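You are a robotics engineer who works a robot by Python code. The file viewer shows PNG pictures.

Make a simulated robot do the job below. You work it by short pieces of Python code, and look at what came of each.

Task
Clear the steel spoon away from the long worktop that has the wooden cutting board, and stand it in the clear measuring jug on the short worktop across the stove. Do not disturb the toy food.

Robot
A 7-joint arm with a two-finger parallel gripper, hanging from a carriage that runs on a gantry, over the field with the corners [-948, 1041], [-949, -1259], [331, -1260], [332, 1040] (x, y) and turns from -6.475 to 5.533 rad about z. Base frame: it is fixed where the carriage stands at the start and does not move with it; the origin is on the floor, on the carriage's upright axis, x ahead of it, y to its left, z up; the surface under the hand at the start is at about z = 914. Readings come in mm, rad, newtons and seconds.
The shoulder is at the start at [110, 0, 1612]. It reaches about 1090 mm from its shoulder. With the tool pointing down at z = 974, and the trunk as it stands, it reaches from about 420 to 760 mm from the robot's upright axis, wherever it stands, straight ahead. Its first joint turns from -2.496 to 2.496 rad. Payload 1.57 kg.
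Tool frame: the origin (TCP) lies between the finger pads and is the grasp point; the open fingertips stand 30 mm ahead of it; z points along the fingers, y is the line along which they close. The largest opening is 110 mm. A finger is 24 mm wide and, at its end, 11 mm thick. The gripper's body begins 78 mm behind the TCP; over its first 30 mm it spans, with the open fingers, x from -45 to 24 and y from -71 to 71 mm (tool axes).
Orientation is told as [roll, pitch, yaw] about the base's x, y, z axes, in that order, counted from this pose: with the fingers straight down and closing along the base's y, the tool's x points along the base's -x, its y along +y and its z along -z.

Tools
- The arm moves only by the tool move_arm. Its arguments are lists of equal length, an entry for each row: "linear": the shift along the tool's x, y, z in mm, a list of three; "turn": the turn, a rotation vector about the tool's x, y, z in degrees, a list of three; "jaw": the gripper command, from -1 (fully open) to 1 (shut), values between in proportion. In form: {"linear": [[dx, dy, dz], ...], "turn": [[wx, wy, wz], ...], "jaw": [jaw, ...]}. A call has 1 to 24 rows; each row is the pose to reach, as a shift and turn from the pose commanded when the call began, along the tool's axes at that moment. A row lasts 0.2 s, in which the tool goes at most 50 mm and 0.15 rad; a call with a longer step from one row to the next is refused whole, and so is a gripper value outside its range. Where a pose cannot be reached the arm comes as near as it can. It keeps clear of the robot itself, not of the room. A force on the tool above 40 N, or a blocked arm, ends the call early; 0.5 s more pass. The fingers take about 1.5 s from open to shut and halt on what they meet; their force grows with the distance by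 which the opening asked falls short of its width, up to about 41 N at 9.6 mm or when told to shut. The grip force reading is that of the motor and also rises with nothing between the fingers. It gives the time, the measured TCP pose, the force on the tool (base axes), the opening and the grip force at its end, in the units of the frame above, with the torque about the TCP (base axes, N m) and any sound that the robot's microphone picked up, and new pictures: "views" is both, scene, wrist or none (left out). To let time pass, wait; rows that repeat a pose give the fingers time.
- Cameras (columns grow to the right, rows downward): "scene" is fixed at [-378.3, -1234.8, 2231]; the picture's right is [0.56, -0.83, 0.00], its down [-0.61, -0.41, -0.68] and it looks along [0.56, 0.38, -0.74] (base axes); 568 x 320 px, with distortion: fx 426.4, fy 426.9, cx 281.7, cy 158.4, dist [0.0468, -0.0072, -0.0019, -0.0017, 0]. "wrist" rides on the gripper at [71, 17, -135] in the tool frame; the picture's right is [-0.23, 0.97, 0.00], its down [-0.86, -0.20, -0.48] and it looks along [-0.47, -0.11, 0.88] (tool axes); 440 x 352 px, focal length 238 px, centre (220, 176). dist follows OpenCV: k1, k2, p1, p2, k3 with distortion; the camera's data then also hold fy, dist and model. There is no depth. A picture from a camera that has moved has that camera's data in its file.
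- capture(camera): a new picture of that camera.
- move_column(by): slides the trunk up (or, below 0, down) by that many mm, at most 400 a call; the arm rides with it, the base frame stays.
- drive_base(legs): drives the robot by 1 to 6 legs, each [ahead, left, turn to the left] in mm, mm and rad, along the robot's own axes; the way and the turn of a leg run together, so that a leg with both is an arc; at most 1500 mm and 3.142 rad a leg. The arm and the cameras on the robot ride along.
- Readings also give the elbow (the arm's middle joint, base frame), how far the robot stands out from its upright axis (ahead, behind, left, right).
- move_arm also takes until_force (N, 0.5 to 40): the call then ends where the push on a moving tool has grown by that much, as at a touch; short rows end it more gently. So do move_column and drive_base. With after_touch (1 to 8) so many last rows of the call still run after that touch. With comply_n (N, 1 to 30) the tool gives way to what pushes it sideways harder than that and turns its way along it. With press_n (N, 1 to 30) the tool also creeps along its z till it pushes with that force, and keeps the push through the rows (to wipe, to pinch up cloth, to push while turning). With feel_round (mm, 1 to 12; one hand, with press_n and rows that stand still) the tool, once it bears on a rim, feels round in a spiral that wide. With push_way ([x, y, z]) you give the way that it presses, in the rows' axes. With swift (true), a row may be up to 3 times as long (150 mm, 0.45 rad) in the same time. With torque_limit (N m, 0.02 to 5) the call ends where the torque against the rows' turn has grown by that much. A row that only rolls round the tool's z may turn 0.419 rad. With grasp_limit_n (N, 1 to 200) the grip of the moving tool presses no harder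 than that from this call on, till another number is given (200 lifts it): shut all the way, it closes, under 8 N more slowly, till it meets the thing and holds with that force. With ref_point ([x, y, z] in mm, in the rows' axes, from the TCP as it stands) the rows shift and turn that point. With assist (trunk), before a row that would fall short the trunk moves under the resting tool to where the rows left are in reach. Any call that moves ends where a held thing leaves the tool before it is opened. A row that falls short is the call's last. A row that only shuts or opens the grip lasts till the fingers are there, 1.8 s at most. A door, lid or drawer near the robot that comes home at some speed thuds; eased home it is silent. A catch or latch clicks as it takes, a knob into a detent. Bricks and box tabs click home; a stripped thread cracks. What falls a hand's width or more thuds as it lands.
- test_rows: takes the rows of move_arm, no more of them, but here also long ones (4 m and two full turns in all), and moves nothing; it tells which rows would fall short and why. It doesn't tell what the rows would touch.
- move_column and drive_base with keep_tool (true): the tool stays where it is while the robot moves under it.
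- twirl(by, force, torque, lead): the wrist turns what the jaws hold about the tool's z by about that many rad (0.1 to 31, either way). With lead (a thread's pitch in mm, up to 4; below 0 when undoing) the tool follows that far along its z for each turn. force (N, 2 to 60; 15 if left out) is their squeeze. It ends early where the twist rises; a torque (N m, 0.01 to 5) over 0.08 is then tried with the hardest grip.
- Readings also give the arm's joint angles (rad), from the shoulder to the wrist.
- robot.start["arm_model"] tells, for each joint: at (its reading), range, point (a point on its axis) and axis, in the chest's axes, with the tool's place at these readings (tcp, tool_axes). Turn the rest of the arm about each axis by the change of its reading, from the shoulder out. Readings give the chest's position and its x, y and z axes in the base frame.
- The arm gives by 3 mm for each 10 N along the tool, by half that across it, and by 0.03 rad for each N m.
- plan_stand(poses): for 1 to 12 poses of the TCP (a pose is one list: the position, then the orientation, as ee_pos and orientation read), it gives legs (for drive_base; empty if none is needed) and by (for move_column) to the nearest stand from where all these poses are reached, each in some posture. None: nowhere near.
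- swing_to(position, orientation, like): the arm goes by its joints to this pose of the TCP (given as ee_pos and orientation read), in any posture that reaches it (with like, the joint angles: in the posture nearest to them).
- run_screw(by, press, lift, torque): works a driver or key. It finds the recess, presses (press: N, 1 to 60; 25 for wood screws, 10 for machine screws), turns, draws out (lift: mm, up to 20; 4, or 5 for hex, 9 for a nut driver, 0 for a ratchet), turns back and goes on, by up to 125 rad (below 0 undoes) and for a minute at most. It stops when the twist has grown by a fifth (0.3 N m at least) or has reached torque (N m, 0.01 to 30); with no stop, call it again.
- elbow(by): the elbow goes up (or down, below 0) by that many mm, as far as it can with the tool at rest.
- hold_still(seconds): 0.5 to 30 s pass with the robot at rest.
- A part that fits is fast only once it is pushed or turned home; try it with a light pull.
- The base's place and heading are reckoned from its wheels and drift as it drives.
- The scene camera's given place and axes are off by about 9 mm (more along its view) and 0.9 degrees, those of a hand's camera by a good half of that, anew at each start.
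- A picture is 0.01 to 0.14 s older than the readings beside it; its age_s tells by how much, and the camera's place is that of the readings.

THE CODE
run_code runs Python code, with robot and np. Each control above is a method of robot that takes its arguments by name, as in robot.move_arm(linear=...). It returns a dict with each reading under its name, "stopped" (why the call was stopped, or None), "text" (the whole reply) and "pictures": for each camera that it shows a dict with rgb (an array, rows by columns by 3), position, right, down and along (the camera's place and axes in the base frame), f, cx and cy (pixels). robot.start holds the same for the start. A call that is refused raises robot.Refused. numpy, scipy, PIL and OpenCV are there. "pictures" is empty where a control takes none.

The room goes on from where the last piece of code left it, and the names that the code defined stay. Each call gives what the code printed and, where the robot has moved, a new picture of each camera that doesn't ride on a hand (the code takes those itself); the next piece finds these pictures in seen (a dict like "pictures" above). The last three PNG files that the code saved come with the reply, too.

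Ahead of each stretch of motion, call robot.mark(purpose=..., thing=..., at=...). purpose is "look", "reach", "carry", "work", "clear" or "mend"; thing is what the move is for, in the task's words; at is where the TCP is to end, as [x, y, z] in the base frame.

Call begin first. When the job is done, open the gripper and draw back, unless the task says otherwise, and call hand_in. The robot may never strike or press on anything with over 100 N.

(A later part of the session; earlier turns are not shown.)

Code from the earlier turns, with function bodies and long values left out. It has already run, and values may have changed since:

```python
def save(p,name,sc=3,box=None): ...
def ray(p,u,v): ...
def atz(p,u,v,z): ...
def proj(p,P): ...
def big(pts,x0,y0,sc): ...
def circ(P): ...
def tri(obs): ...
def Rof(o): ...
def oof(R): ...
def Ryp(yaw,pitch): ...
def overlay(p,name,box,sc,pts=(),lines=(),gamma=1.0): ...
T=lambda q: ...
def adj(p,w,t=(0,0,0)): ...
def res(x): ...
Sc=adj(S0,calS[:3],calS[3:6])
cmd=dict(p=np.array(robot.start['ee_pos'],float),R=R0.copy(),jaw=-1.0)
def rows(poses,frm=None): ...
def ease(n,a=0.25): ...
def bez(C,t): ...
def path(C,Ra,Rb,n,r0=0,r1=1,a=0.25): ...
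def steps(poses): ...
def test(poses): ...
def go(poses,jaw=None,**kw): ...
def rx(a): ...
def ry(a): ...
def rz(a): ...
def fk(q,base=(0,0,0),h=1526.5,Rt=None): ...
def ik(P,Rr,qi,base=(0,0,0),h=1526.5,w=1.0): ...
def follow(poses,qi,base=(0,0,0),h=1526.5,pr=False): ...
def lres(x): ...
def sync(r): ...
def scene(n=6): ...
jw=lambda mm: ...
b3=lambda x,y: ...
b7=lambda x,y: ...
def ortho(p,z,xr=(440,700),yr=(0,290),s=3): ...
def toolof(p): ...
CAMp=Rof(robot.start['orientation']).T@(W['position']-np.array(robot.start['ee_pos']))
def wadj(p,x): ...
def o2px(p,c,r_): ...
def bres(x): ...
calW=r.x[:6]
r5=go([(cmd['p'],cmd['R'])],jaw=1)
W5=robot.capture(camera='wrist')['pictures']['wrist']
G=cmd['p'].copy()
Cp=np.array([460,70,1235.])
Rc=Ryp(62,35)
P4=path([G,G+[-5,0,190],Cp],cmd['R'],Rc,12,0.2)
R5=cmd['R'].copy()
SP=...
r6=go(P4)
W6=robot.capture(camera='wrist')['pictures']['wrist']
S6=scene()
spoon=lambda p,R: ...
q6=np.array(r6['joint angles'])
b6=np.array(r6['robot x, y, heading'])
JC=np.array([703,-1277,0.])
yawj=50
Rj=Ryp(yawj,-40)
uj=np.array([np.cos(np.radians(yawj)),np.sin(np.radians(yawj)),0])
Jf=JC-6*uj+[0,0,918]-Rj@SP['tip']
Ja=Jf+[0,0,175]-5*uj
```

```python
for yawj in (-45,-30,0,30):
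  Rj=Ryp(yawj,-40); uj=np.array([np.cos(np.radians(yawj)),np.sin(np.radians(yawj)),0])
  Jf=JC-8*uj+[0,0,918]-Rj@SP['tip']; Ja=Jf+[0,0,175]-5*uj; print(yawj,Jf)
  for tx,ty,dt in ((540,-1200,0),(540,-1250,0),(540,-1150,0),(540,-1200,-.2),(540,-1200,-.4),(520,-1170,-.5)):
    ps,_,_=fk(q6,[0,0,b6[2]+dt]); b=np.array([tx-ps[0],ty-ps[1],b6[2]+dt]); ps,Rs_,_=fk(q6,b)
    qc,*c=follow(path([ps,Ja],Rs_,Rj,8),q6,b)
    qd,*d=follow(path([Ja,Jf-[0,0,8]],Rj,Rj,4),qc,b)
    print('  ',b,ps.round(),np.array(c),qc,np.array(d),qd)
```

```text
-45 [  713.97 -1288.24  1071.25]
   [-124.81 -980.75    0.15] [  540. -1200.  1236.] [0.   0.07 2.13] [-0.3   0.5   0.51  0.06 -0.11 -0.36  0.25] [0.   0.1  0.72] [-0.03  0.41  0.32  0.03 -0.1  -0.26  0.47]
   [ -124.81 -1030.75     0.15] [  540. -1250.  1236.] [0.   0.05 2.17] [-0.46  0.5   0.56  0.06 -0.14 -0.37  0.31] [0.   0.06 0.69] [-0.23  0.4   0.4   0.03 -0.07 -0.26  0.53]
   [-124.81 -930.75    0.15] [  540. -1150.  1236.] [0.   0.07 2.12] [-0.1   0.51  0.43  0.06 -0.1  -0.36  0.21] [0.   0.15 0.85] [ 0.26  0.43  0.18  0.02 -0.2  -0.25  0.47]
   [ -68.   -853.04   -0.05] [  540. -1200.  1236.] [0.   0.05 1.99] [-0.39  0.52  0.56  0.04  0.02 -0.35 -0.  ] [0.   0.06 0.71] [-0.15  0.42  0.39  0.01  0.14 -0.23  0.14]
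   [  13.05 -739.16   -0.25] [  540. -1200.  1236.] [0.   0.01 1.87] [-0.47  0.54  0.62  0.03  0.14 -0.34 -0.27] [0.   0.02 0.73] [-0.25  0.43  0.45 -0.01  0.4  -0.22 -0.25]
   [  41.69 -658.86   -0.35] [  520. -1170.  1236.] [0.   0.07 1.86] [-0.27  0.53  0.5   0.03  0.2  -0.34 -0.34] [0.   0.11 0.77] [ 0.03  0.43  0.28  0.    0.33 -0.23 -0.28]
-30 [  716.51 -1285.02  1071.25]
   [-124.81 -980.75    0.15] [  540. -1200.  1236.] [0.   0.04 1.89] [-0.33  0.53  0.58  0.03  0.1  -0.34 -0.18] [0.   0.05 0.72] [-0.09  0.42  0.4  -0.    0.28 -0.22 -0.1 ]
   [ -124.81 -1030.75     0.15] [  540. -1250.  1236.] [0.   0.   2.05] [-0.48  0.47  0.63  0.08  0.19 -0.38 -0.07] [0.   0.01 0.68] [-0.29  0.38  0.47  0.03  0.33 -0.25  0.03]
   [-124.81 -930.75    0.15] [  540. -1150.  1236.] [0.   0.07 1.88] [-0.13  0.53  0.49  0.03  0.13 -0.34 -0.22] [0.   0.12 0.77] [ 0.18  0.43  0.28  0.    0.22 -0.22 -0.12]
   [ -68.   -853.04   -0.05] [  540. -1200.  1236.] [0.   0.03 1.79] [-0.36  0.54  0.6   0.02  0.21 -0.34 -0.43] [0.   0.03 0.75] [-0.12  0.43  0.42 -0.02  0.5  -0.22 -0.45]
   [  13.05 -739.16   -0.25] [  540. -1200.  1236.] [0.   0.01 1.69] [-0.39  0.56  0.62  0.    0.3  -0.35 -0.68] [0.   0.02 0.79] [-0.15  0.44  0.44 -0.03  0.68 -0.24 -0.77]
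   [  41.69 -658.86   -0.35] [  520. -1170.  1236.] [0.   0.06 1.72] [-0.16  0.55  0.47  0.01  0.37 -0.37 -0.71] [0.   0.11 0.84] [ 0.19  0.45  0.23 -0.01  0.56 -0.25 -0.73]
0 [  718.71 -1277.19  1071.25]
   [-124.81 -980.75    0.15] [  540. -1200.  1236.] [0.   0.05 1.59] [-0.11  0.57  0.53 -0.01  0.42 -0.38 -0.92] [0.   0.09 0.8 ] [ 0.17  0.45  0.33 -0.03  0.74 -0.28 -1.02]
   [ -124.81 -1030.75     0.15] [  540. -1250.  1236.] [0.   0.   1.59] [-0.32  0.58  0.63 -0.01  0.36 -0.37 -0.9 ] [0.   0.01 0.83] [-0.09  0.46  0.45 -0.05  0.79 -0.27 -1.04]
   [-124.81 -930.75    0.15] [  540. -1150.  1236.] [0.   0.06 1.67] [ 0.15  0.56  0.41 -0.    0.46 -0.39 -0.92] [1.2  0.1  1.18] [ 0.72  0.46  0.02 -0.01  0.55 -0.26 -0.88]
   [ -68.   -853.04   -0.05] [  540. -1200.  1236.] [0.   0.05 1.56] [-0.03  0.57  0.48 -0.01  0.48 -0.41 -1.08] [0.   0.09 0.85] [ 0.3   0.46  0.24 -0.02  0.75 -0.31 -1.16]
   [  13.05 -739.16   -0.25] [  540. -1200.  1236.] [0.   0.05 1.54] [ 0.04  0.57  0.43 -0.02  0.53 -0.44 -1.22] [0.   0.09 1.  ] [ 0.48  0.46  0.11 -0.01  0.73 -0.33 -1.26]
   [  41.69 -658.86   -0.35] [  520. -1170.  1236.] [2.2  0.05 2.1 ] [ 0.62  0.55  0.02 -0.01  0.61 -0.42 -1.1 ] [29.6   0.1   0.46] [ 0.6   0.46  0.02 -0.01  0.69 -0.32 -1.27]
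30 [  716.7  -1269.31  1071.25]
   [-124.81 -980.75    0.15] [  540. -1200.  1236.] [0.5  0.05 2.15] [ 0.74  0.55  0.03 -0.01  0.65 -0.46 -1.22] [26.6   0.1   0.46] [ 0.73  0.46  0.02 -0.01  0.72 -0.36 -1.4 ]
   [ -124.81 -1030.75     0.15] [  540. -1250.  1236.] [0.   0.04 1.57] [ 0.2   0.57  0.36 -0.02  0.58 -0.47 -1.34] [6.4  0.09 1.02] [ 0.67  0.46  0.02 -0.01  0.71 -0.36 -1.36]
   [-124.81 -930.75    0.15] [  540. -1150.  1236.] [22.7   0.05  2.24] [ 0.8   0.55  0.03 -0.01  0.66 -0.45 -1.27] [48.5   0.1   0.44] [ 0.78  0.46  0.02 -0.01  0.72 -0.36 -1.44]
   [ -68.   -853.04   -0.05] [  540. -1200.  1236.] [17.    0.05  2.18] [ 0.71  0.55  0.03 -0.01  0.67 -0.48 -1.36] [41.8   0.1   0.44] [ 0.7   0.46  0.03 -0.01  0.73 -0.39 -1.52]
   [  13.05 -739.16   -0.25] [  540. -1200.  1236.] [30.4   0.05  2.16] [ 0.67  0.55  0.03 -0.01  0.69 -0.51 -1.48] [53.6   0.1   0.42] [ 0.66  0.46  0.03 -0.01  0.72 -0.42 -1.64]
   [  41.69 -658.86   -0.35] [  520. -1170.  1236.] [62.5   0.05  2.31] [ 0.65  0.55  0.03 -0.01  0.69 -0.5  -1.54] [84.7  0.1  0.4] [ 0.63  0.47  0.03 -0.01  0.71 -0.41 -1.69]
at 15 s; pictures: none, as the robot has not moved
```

```python
robot.mark(purpose='carry',thing='steel spoon',at=[716,-1286,1071])
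r7=robot.drive_base(legs=[[-118,-1232,0]]); print(r7['text']); sync(r7)
W7=robot.capture(camera='wrist')['pictures']['wrist']; save(W7,'w.png',3)
S7=scene()
def ring(c,z,r_): return [np.array([c[0]+r_*np.cos(a),c[1]+r_*np.sin(a),z]) for a in np.linspace(0,2*np.pi,49)]
def fingers(p,R,w):
    return [[p+R@np.array(v,float) for v in ([-12,sg*w/2,-78],[-12,sg*w/2,30],[12,sg*w/2,30],[12,sg*w/2,-78])] for sg in (-1,1)]
overlay(S7,'g.png',(340,120,520,270),7,spoon(cmd['p'],cmd['R'])+[cmd['p']+cmd['R']@CAMp],fingers(cmd['p'],cmd['R'],10),0.8)
```

```text
time_s: 21.4
ee_pos: [507.4, -1168.2, 1234.3]
orientation: [0.001, 0.612, 1.072]
force: [0.3, -0.4, 0.7]
torque: [0.02, -0.02, -0.02]
gripper_width: 9.9
gripper_force: 40.7
joint angles: [-0.459, 0.55, 0.476, 0.026, -0.686, -0.588, -1.553]
elbow: [392.8, -923.2, 1476.1]
trunk travel left (down, up): [-545.0, 50.0]
robot x, y, heading: [-151.6, -940.8, 0.131]
stands out: [767.0, 140.0, 142.0, 346.0]
chest position: [-153.2, -937.0, 1526.1]
chest axes: [[0.9915, 0.1297, 0.0], [-0.1297, 0.9915, 0.0001], [0.0, -0.0001, 1.0]]
at 21 s; pictures: scene, w.png, g.png
```

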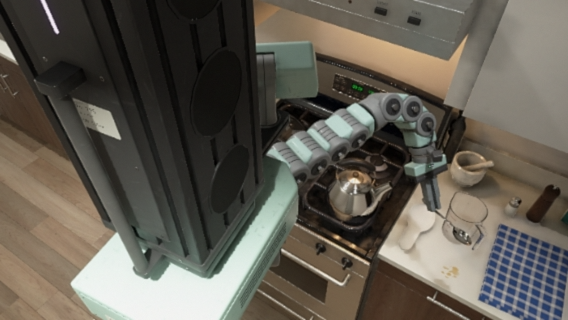

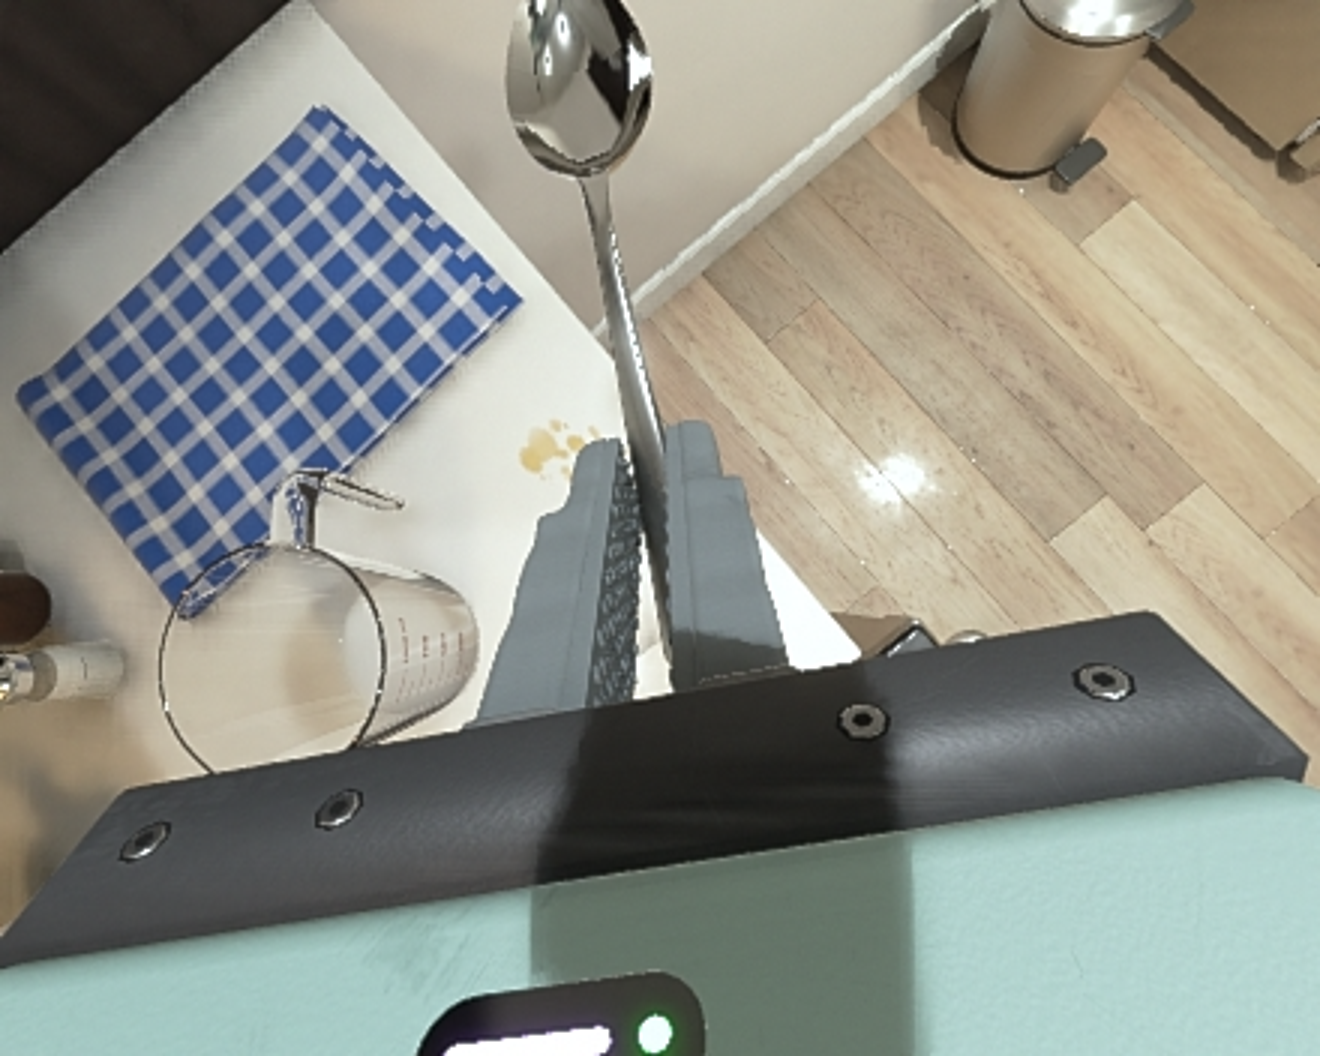

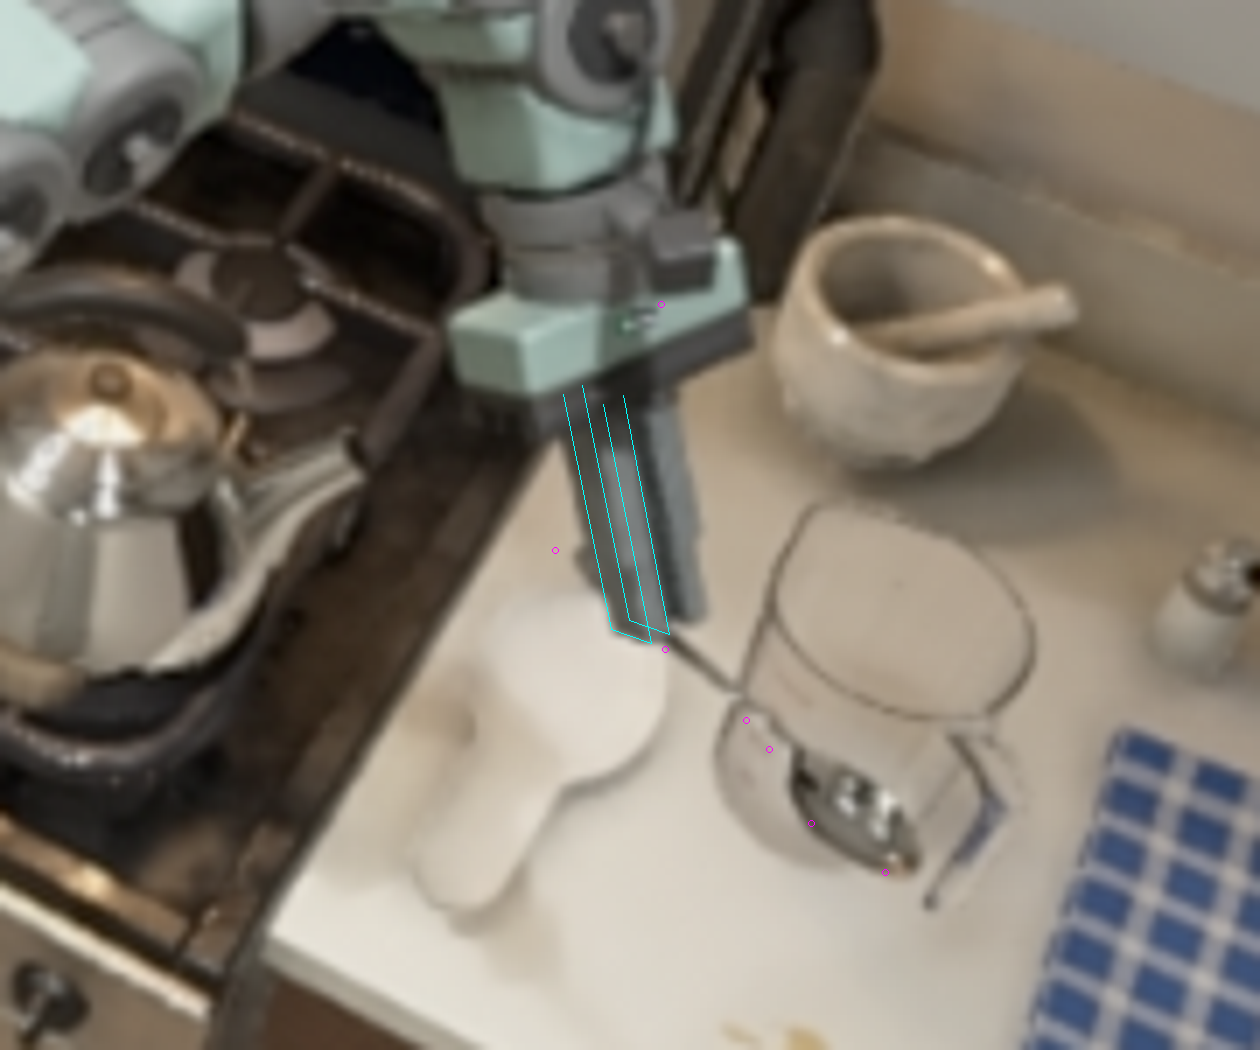

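```python
w7=wadj(W7,calW)
rimw=[b3(*p) for p in ((161,665),(172,615),(205,570),(260,543),(335,560),(372,605),(384,660),(372,720),(170,725))]
basew=[b3(*p) for p in ((479,640),(470,605),(445,582),(470,680),(445,708))]
cb,_=circ(np.array([atz(w7,*p,916) for p in basew]));print('base',cb,_)
for z in range(1050,1090,5): print(z,circ(np.array([atz(w7,*p,z) for p in rimw])))
print('stain',atz(w7,*b3(538,450),914),atz(Sc,*b3(1366,812),914),'towel',atz(w7,*b3(522,300),916),atz(Sc,*b3(1437,898),916))
cr,_=circ(np.array([atz(w7,*p,1065) for p in rimw]))
overlay(w7,'w.png',(30,130,190,280),7,[],[ring(cr,1065,cr[2]),ring(cb,916,cb[2])])
```

```text
base [  698.2  -1266.62    49.23] 0.37067274505341136
1050 (array([  705.11, -1270.6 ,    60.84]), np.float64(0.4411908975709021))
1055 (array([  702.07, -1268.71,    59.94]), np.float64(0.43462446713303204))
1060 (array([  699.02, -1266.81,    59.03]), np.float64(0.42805803669516224))
1065 (array([  695.98, -1264.92,    58.13]), np.float64(0.4214916062573181))
1070 (array([  692.94, -1263.03,    57.22]), np.float64(0.4149251758194587))
1075 (array([  689.9 , -1261.13,    56.32]), np.float64(0.40835874538155564))
1080 (array([  686.86, -1259.24,    55.41]), np.float64(0.4017923149436806))
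1085 (array([  683.81, -1257.35,    54.51]), np.float64(0.39522588450579177))
stain [  546.04 -1315.1    914.  ] [  553.08 -1324.66   914.  ] towel [  487.86 -1406.62   916.  ] [  494.12 -1419.12   916.  ]
at 21 s; pictures: w.png
```

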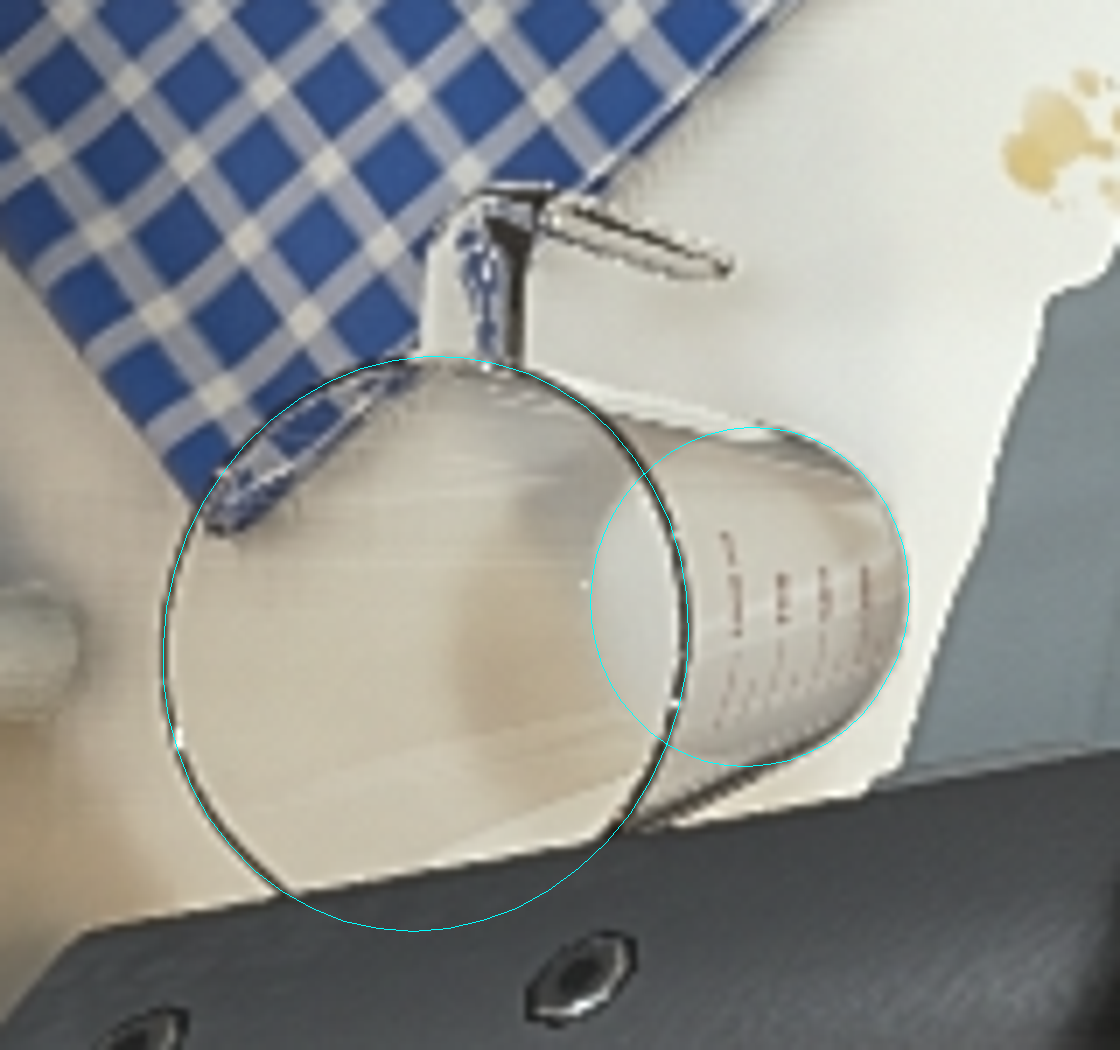

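```python
JC=np.array([698,-1266,0.]); yawj=-30; Rj=Ryp(yawj,-41); uj=np.array([np.cos(np.radians(yawj)),np.sin(np.radians(yawj)),0])
Jf=JC-5*uj+[0,0,918]-Rj@SP['tip']; Ja=Jf+[0,0,160]-3*uj; print(Jf,Ja)
P5=path([cmd['p'],[690,-1265,1280],Ja],cmd['R'],Rj,18,0,0.97,a=0.2); print(steps(P5))
q=np.array(r7['joint angles']); b7_=np.array([-153.2,-937,0.130])
for P,Rr in P5+[(Jf+[0,0,80],Rj),(Jf,Rj)]:
    q,e=ik(P,Rr,q,b7_); pts=fk(q,b7_)[2]
    body=np.array([P+Rr@[x,y,z] for x in (-45,24) for y in (-71,71) for z in (-78,-130)])
    print(P.round(),'tip',(P+Rr@SP['tip']).round(),'bodymax',body[body[:,0].argmax()].round(),'hinge',pts[-3].round(),pts[-5].round(),round(e,1))
test(P5+[(Jf+[0,0,80],Rj),(Jf-[0,0,8],Rj),(Jf-120*Rj[:,2]+[0,0,40],Rj)]);
```

```text
[  711.78 -1274.18  1071.64] [  709.19 -1272.68  1231.64]
(np.float64(15.5950400270236), 0.13397328429967958)
[  511. -1170.  1235.] tip [  434. -1303.  1216.] bodymax [  626. -1110.  1319.] hinge [  573. -1056.  1428.] [ 509. -972. 1495.] 0.0
[  518. -1174.  1237.] tip [  436. -1303.  1212.] bodymax [  632. -1120.  1327.] hinge [  576. -1065.  1435.] [ 511. -983. 1502.] 0.0
[  529. -1180.  1240.] tip [  440. -1302.  1205.] bodymax [  639. -1136.  1340.] hinge [  579. -1079.  1444.] [ 512. -999. 1511.] 0.0
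[  543. -1187.  1243.] tip [  447. -1300.  1196.] bodymax [  646. -1156.  1354.] hinge [  581. -1096.  1454.] [  511. -1018.  1521.] 0.0
[  556. -1194.  1245.] tip [  456. -1297.  1187.] bodymax [  650. -1175.  1367.] hinge [  582. -1112.  1462.] [  509. -1036.  1529.] 0.0
[  570. -1201.  1248.] tip [  467. -1293.  1177.] bodymax [  653. -1194.  1378.] hinge [  582. -1126.  1468.] [  506. -1053.  1535.] 0.0
[  583. -1208.  1250.] tip [  480. -1288.  1167.] bodymax [  655. -1227.  1338.] hinge [  581. -1140.  1473.] [  502. -1069.  1539.] 0.0
[  597. -1216.  1253.] tip [  495. -1284.  1158.] bodymax [  658. -1242.  1346.] hinge [  580. -1152.  1476.] [  498. -1082.  1540.] 0.0
[  611. -1223.  1254.] tip [  513. -1279.  1148.] bodymax [  660. -1257.  1352.] hinge [  578. -1163.  1477.] [  493. -1094.  1539.] 0.0
[  625. -1230.  1256.] tip [  533. -1275.  1139.] bodymax [  661. -1271.  1357.] hinge [  576. -1173.  1476.] [  488. -1105.  1536.] 0.0
[  638. -1237.  1256.] tip [  555. -1271.  1130.] bodymax [  661. -1283.  1359.] hinge [  574. -1180.  1473.] [  484. -1113.  1530.] 0.0
[  652. -1244.  1256.] tip [  578. -1268.  1122.] bodymax [  675. -1157.  1327.] hinge [  572. -1187.  1468.] [  480. -1120.  1522.] 0.0
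[  666. -1251.  1255.] tip [  604. -1265.  1114.] bodymax [  689. -1168.  1331.] hinge [  572. -1192.  1460.] [  477. -1125.  1512.] 0.0
[  680. -1258.  1253.] tip [  630. -1263.  1106.] bodymax [  703. -1179.  1333.] hinge [  572. -1195.  1449.] [  475. -1128.  1499.] 0.0
[  693. -1265.  1248.] tip [  658. -1262.  1097.] bodymax [  715. -1190.  1332.] hinge [  573. -1196.  1436.] [  475. -1129.  1483.] 0.0
[  703. -1270.  1242.] tip [  679. -1261.  1088.] bodymax [  724. -1198.  1329.] hinge [  574. -1196.  1421.] [  474. -1129.  1466.] 0.0
[  707. -1272.  1235.] tip [  689. -1261.  1082.] bodymax [  728. -1202.  1324.] hinge [  575. -1196.  1411.] [  475. -1129.  1456.] 0.0
[  709. -1273.  1232.] tip [  691. -1262.  1078.] bodymax [  730. -1203.  1320.] hinge [  577. -1196.  1407.] [  477. -1130.  1453.] 0.0
[  712. -1274.  1152.] tip [  694. -1264.   998.] bodymax [  732. -1204.  1240.] hinge [  579. -1198.  1327.] [  481. -1136.  1382.] 0.0
[  712. -1274.  1072.] tip [  694. -1264.   918.] bodymax [  732. -1204.  1160.] hinge [  579. -1198.  1247.] [  482. -1142.  1312.] 0.0
every row is in reach
at 21 s; pictures: scene
```

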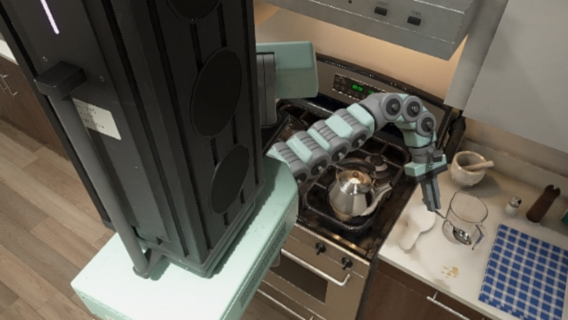

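```python
robot.mark(purpose='carry',thing='steel spoon',at=Jf.round().tolist())
r8=go(P5); sync(r8)
W8=robot.capture(camera='wrist')['pictures']['wrist']; w8=wadj(W8,calW)
overlay(w8,'w.png',(0,0,440,352),3,spoon(cmd['p'],cmd['R']),[ring(JC,1062,58.7),ring(JC,916,49)])
S8=scene(); off=np.array([6,-10,0.])
overlay(S8,'g.png',(380,100,540,270),7,spoon(cmd['p']+off,cmd['R']),[ring(JC+off,1063,59)],0.8)
```

```text
time_s: 25.5
ee_pos: [709.6, -1273.8, 1231.9]
orientation: [0.001, -0.711, -0.52]
force: [0.3, -0.9, -0.3]
torque: [-0.03, -0.01, 0.0]
gripper_width: 9.9
gripper_force: 41.0
joint angles: [-0.099, 0.553, 0.44, -0.014, 0.042, -0.288, -0.168]
elbow: [379.8, -1058.2, 1461.4]
joints allow a turn about the tool's z of: [3.142, -2.967]
trunk travel left (down, up): [-545.0, 50.0]
robot x, y, heading: [-151.6, -940.9, 0.131]
stands out: [842.0, 140.0, 125.0, 476.0]
chest position: [-151.6, -936.2, 1527.6]
chest axes: [[0.9916, 0.1297, 0.0], [-0.1297, 0.9916, 0.0001], [0.0, 0.0, 1.0]]
at 26 s; pictures: scene, w.png, g.png
```

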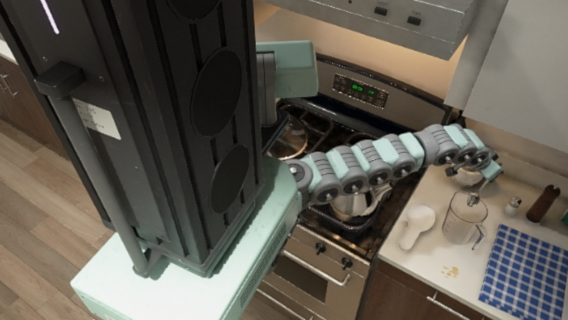

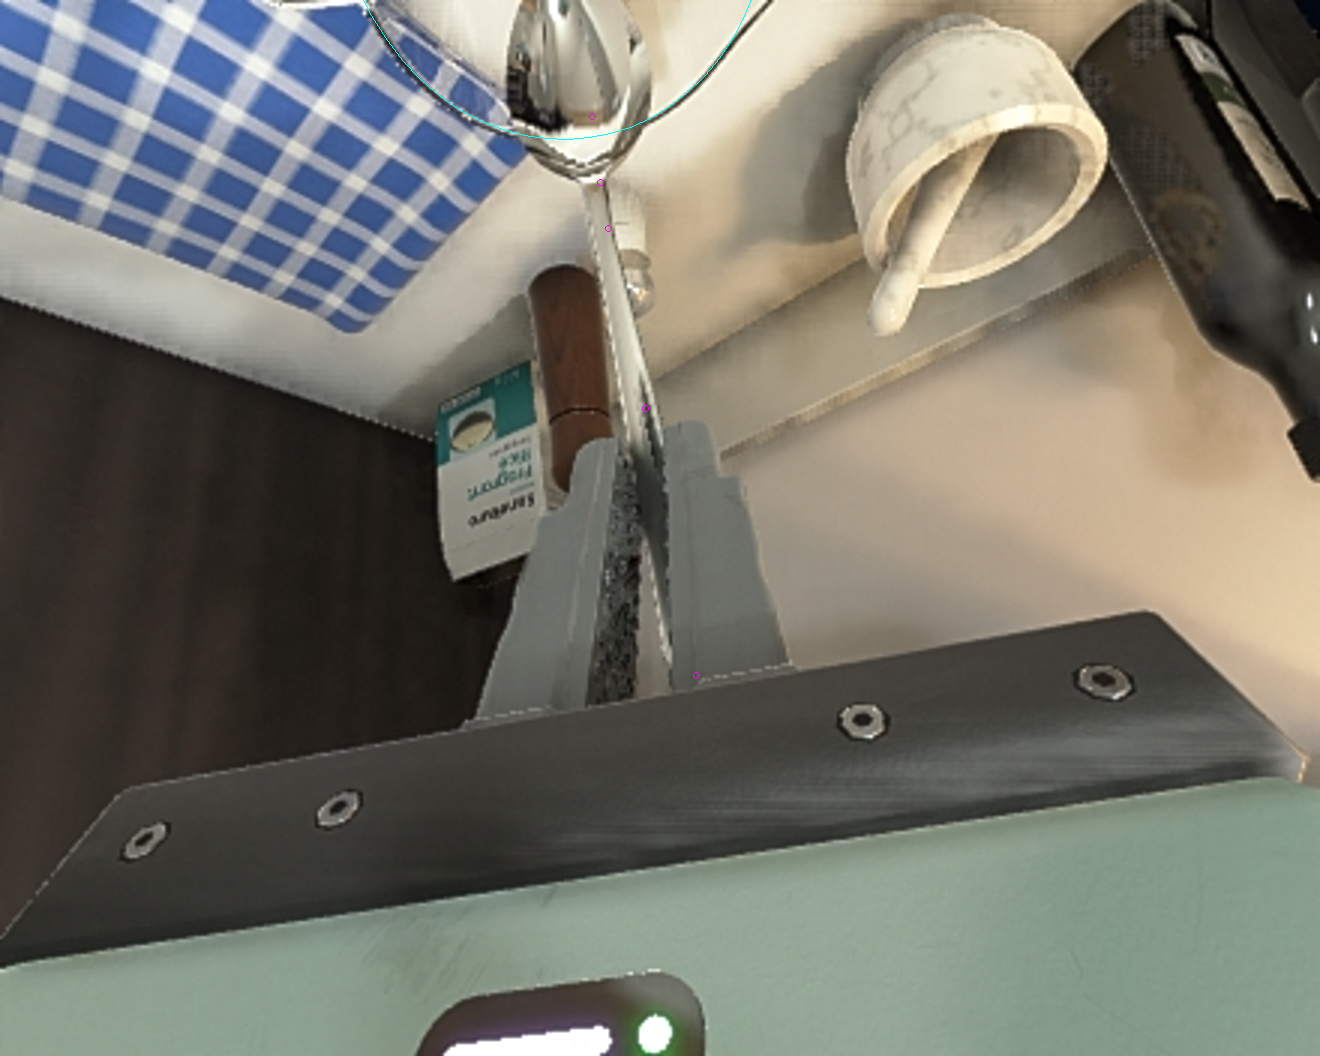

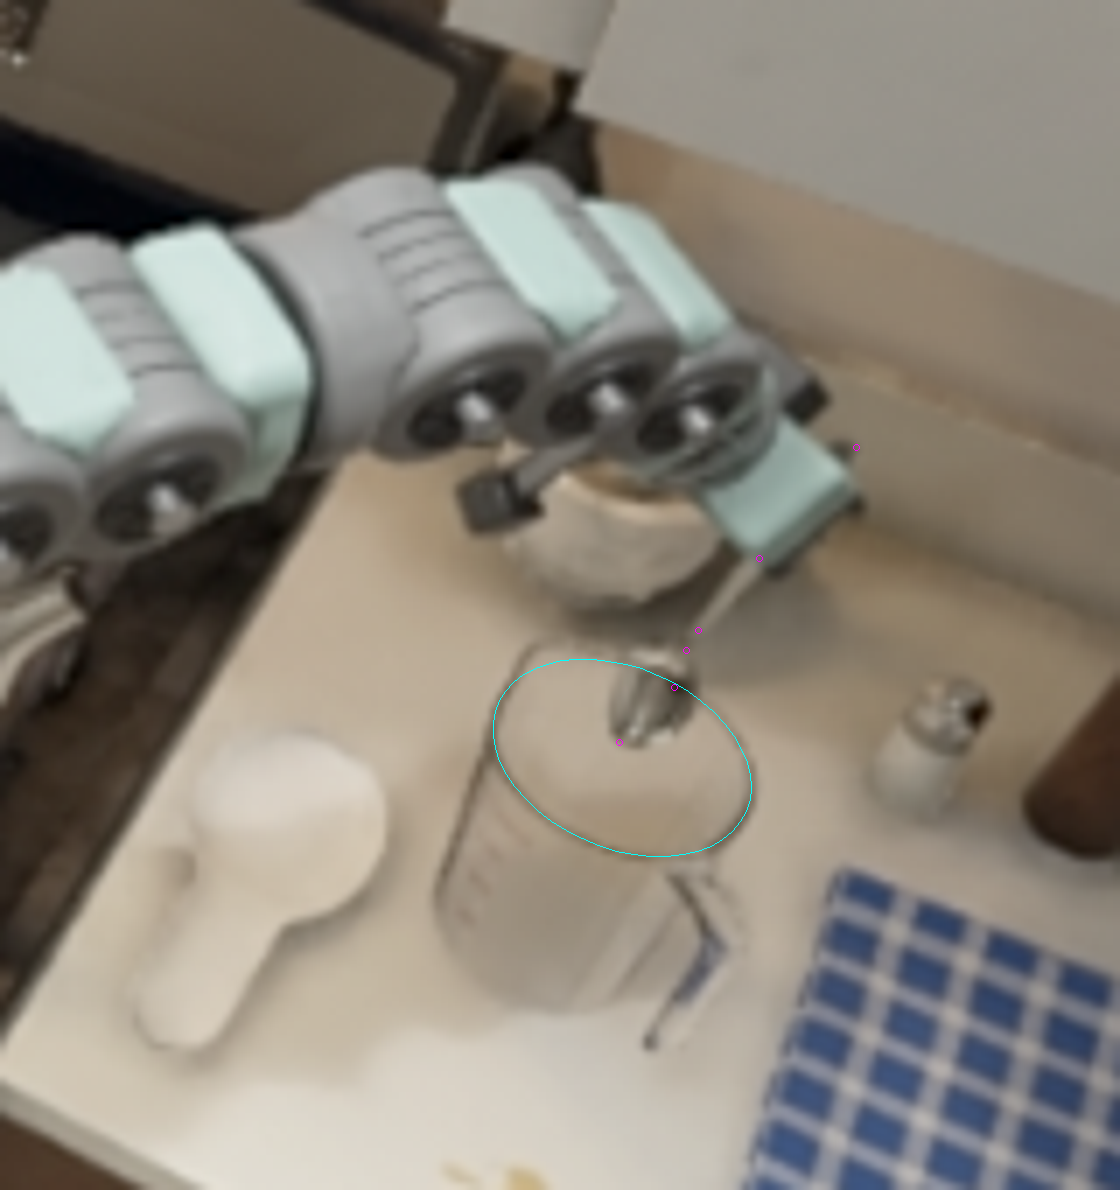

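```python
robot.mark(purpose='carry',thing='steel spoon',at=Jf.round().tolist())
Jm=Jf+[0,0,13]
r9=go(path([cmd['p'],Jm],cmd['R'],Rj,8))
f9=np.linalg.norm(r9['force'])
if not r9['stopped'] and f9<2.5:
    sync(r9); pa=cmd['p'].copy(); pb=Jf-[0,0,6]; n=int(np.ceil((pa[2]-pb[2])/1.6))
    r10=go([(pa+(pb-pa)*(i+1)/n,Rj) for i in range(n)],until_force=1.8)
    sync(r10)
W9=robot.capture(camera='wrist')['pictures']['wrist']; w9=wadj(W9,calW)
overlay(w9,'w.png',(0,0,440,352),3,spoon(cmd['p'],cmd['R']),[ring(JC,1062,58.7),ring(JC,916,49)])
S9=scene()
overlay(S9,'g.png',(380,130,540,270),7,spoon(cmd['p']+off,cmd['R']),[],0.8)
print(spoon(cmd['p'],cmd['R']))
```

```text
time_s: 27.6
ee_pos: [712.2, -1274.0, 1085.2]
orientation: [0.001, -0.719, -0.526]
force: [0.0, -0.2, -0.6]
torque: [0.01, 0.02, 0.0]
gripper_width: 9.9
gripper_force: 40.6
joint angles: [0.147, 0.464, 0.262, -0.023, 0.129, -0.202, -0.051]
elbow: [385.9, -1076.5, 1358.3]
joints allow a turn about the tool's z of: [2.967, -3.491]
trunk travel left (down, up): [-545.0, 50.0]
robot x, y, heading: [-151.6, -940.9, 0.131]
stands out: [845.0, 140.0, 125.0, 477.0]
chest position: [-151.6, -936.2, 1527.6]
chest axes: [[0.9916, 0.1297, 0.0], [-0.1297, 0.9916, 0.0], [0.0, 0.0, 1.0]]
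time_s: 30.1
ee_pos: [711.7, -1274.0, 1073.4]
orientation: [0.001, -0.719, -0.526]
force: [0.6, -1.1, 0.3]
torque: [-0.02, 0.01, -0.01]
gripper_width: 9.9
gripper_force: 41.1
joint angles: [0.19, 0.456, 0.232, -0.017, 0.11, -0.199, -0.021]
elbow: [379.3, -1079.6, 1347.7]
joints allow a turn about the tool's z of: [2.967, -3.491]
trunk travel left (down, up): [-546.0, 49.0]
robot x, y, heading: [-151.6, -940.9, 0.131]
stands out: [845.0, 140.0, 125.0, 477.0]
chest position: [-151.6, -936.2, 1527.6]
chest axes: [[0.9916, 0.1297, 0.0], [-0.1297, 0.9916, 0.0], [0.0, 0.0, 1.0]]
stopped in row 10: the force on the tool changed by as much as was asked; the commanded pose now lies on the row's line, as far along as the tool got
[array([  743.21, -1292.5 ,  1100.86]), array([  721.76, -1279.11,  1038.08]), array([  707.41, -1270.76,   995.81]), array([  706.51, -1270.47,   981.61]), array([  712.23, -1273.86,   950.08]), array([  694.12, -1263.45,   919.69])]
at 30 s; pictures: scene, w.png, g.png
```

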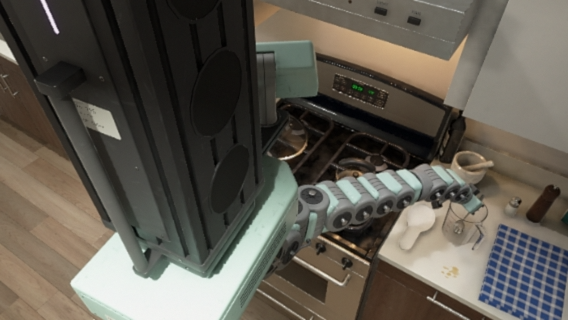

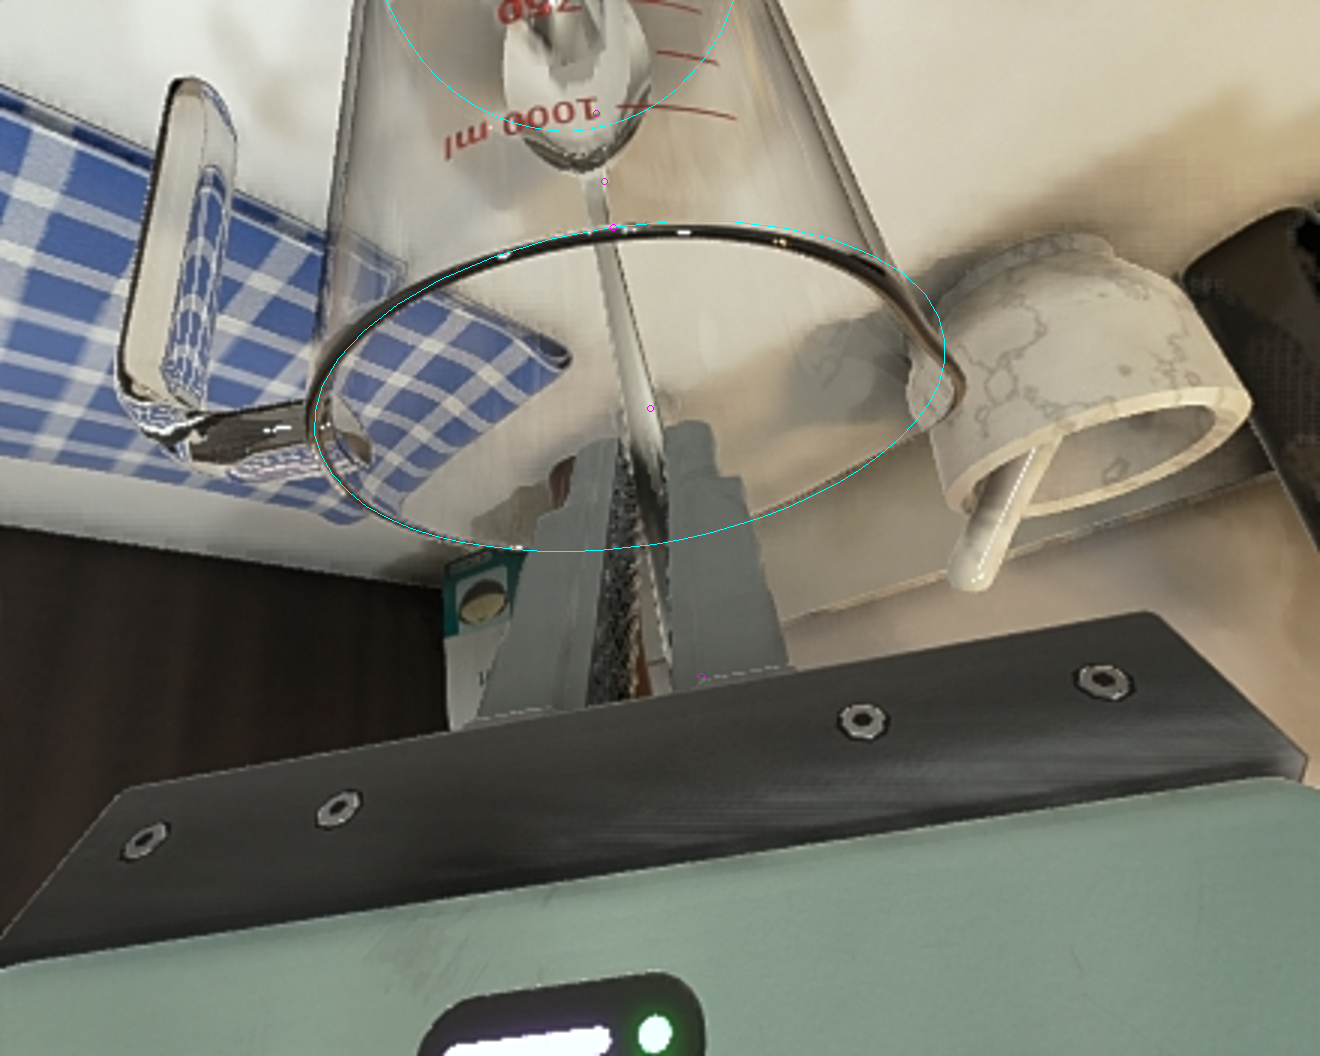

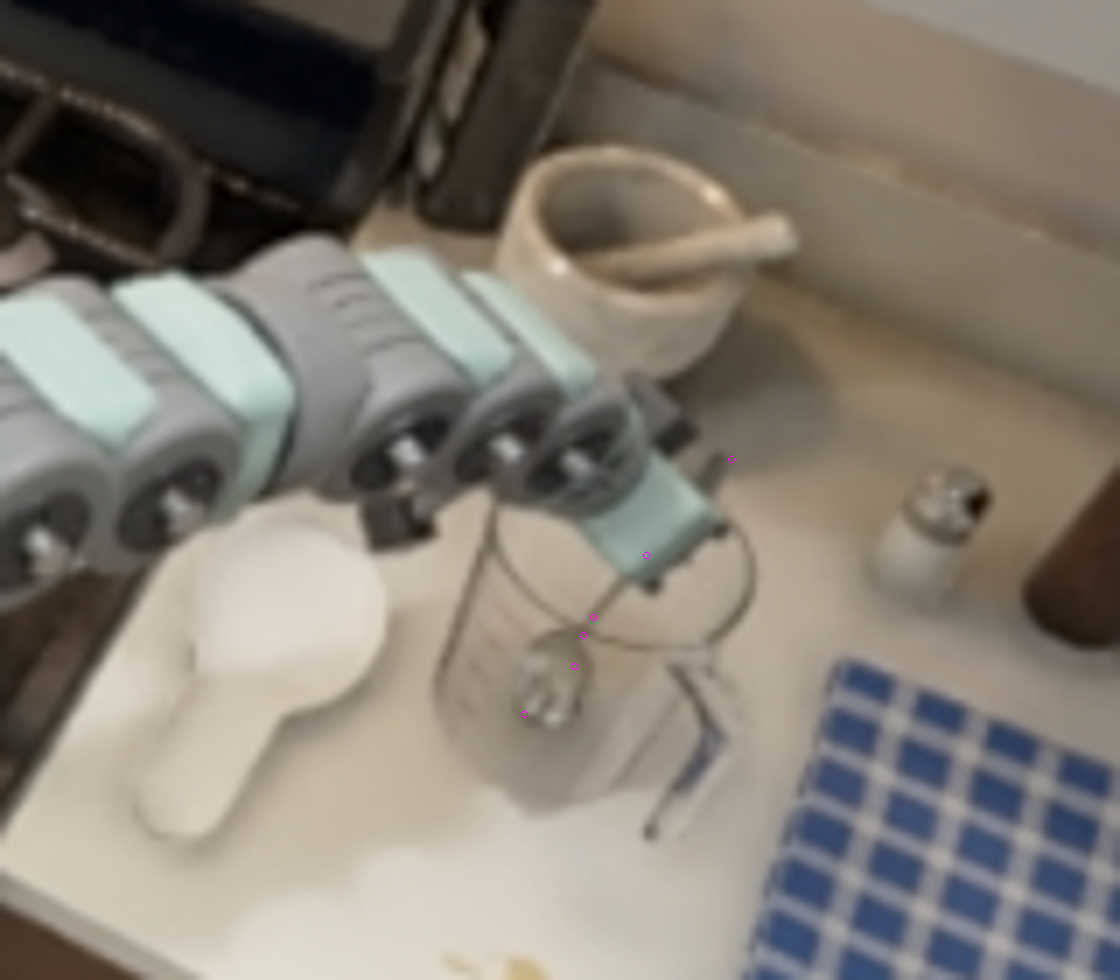

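```python
pa=cmd['p'].copy(); Ra=cmd['R'].copy(); E=pa-125*Ra[:,2]+[0,0,20]
P6=[(pa,Ra)]*3+path([pa,pa-60*Ra[:,2],E],Ra,Ra,8)
test(P6)
jaws=[jw(24)]*3+[jw(24)]*3+[jw(50),jw(80),-1,-1,-1]
robot.mark(purpose='clear',thing='steel spoon',at=E.round().tolist())
r11=go(P6,jaw=jaws); sync(r11)
W10=robot.capture(camera='wrist')['pictures']['wrist']; w10=wadj(W10,calW)
overlay(w10,'w.png',(0,0,440,352),3,[],[ring(JC,1062,58.7)])
S10=scene(); save(S10,'g.png',7,(380,130,540,270)); save(S10,'s.png',3)
```

```text
every row is in reach
time_s: 35.6
ee_pos: [640.3, -1234.2, 1186.3]
orientation: [0.001, -0.718, -0.53]
force: [-0.6, 0.6, 0.4]
torque: [0.03, -0.01, -0.01]
gripper_width: 109.9
gripper_force: 0.0
joint angles: [0.045, 0.271, 0.445, 0.316, 0.489, -0.49, 0.269]
elbow: [287.3, -1094.0, 1310.9]
joints allow a turn about the tool's z of: [2.793, -3.142]
trunk travel left (down, up): [-546.0, 49.0]
robot x, y, heading: [-151.6, -940.9, 0.131]
stands out: [810.0, 140.0, 125.0, 467.0]
chest position: [-151.6, -936.2, 1527.3]
chest axes: [[0.9916, 0.1297, 0.0], [-0.1297, 0.9916, 0.0], [0.0, 0.0, 1.0]]
at 36 s; pictures: scene, w.png, g.png, s.png
```

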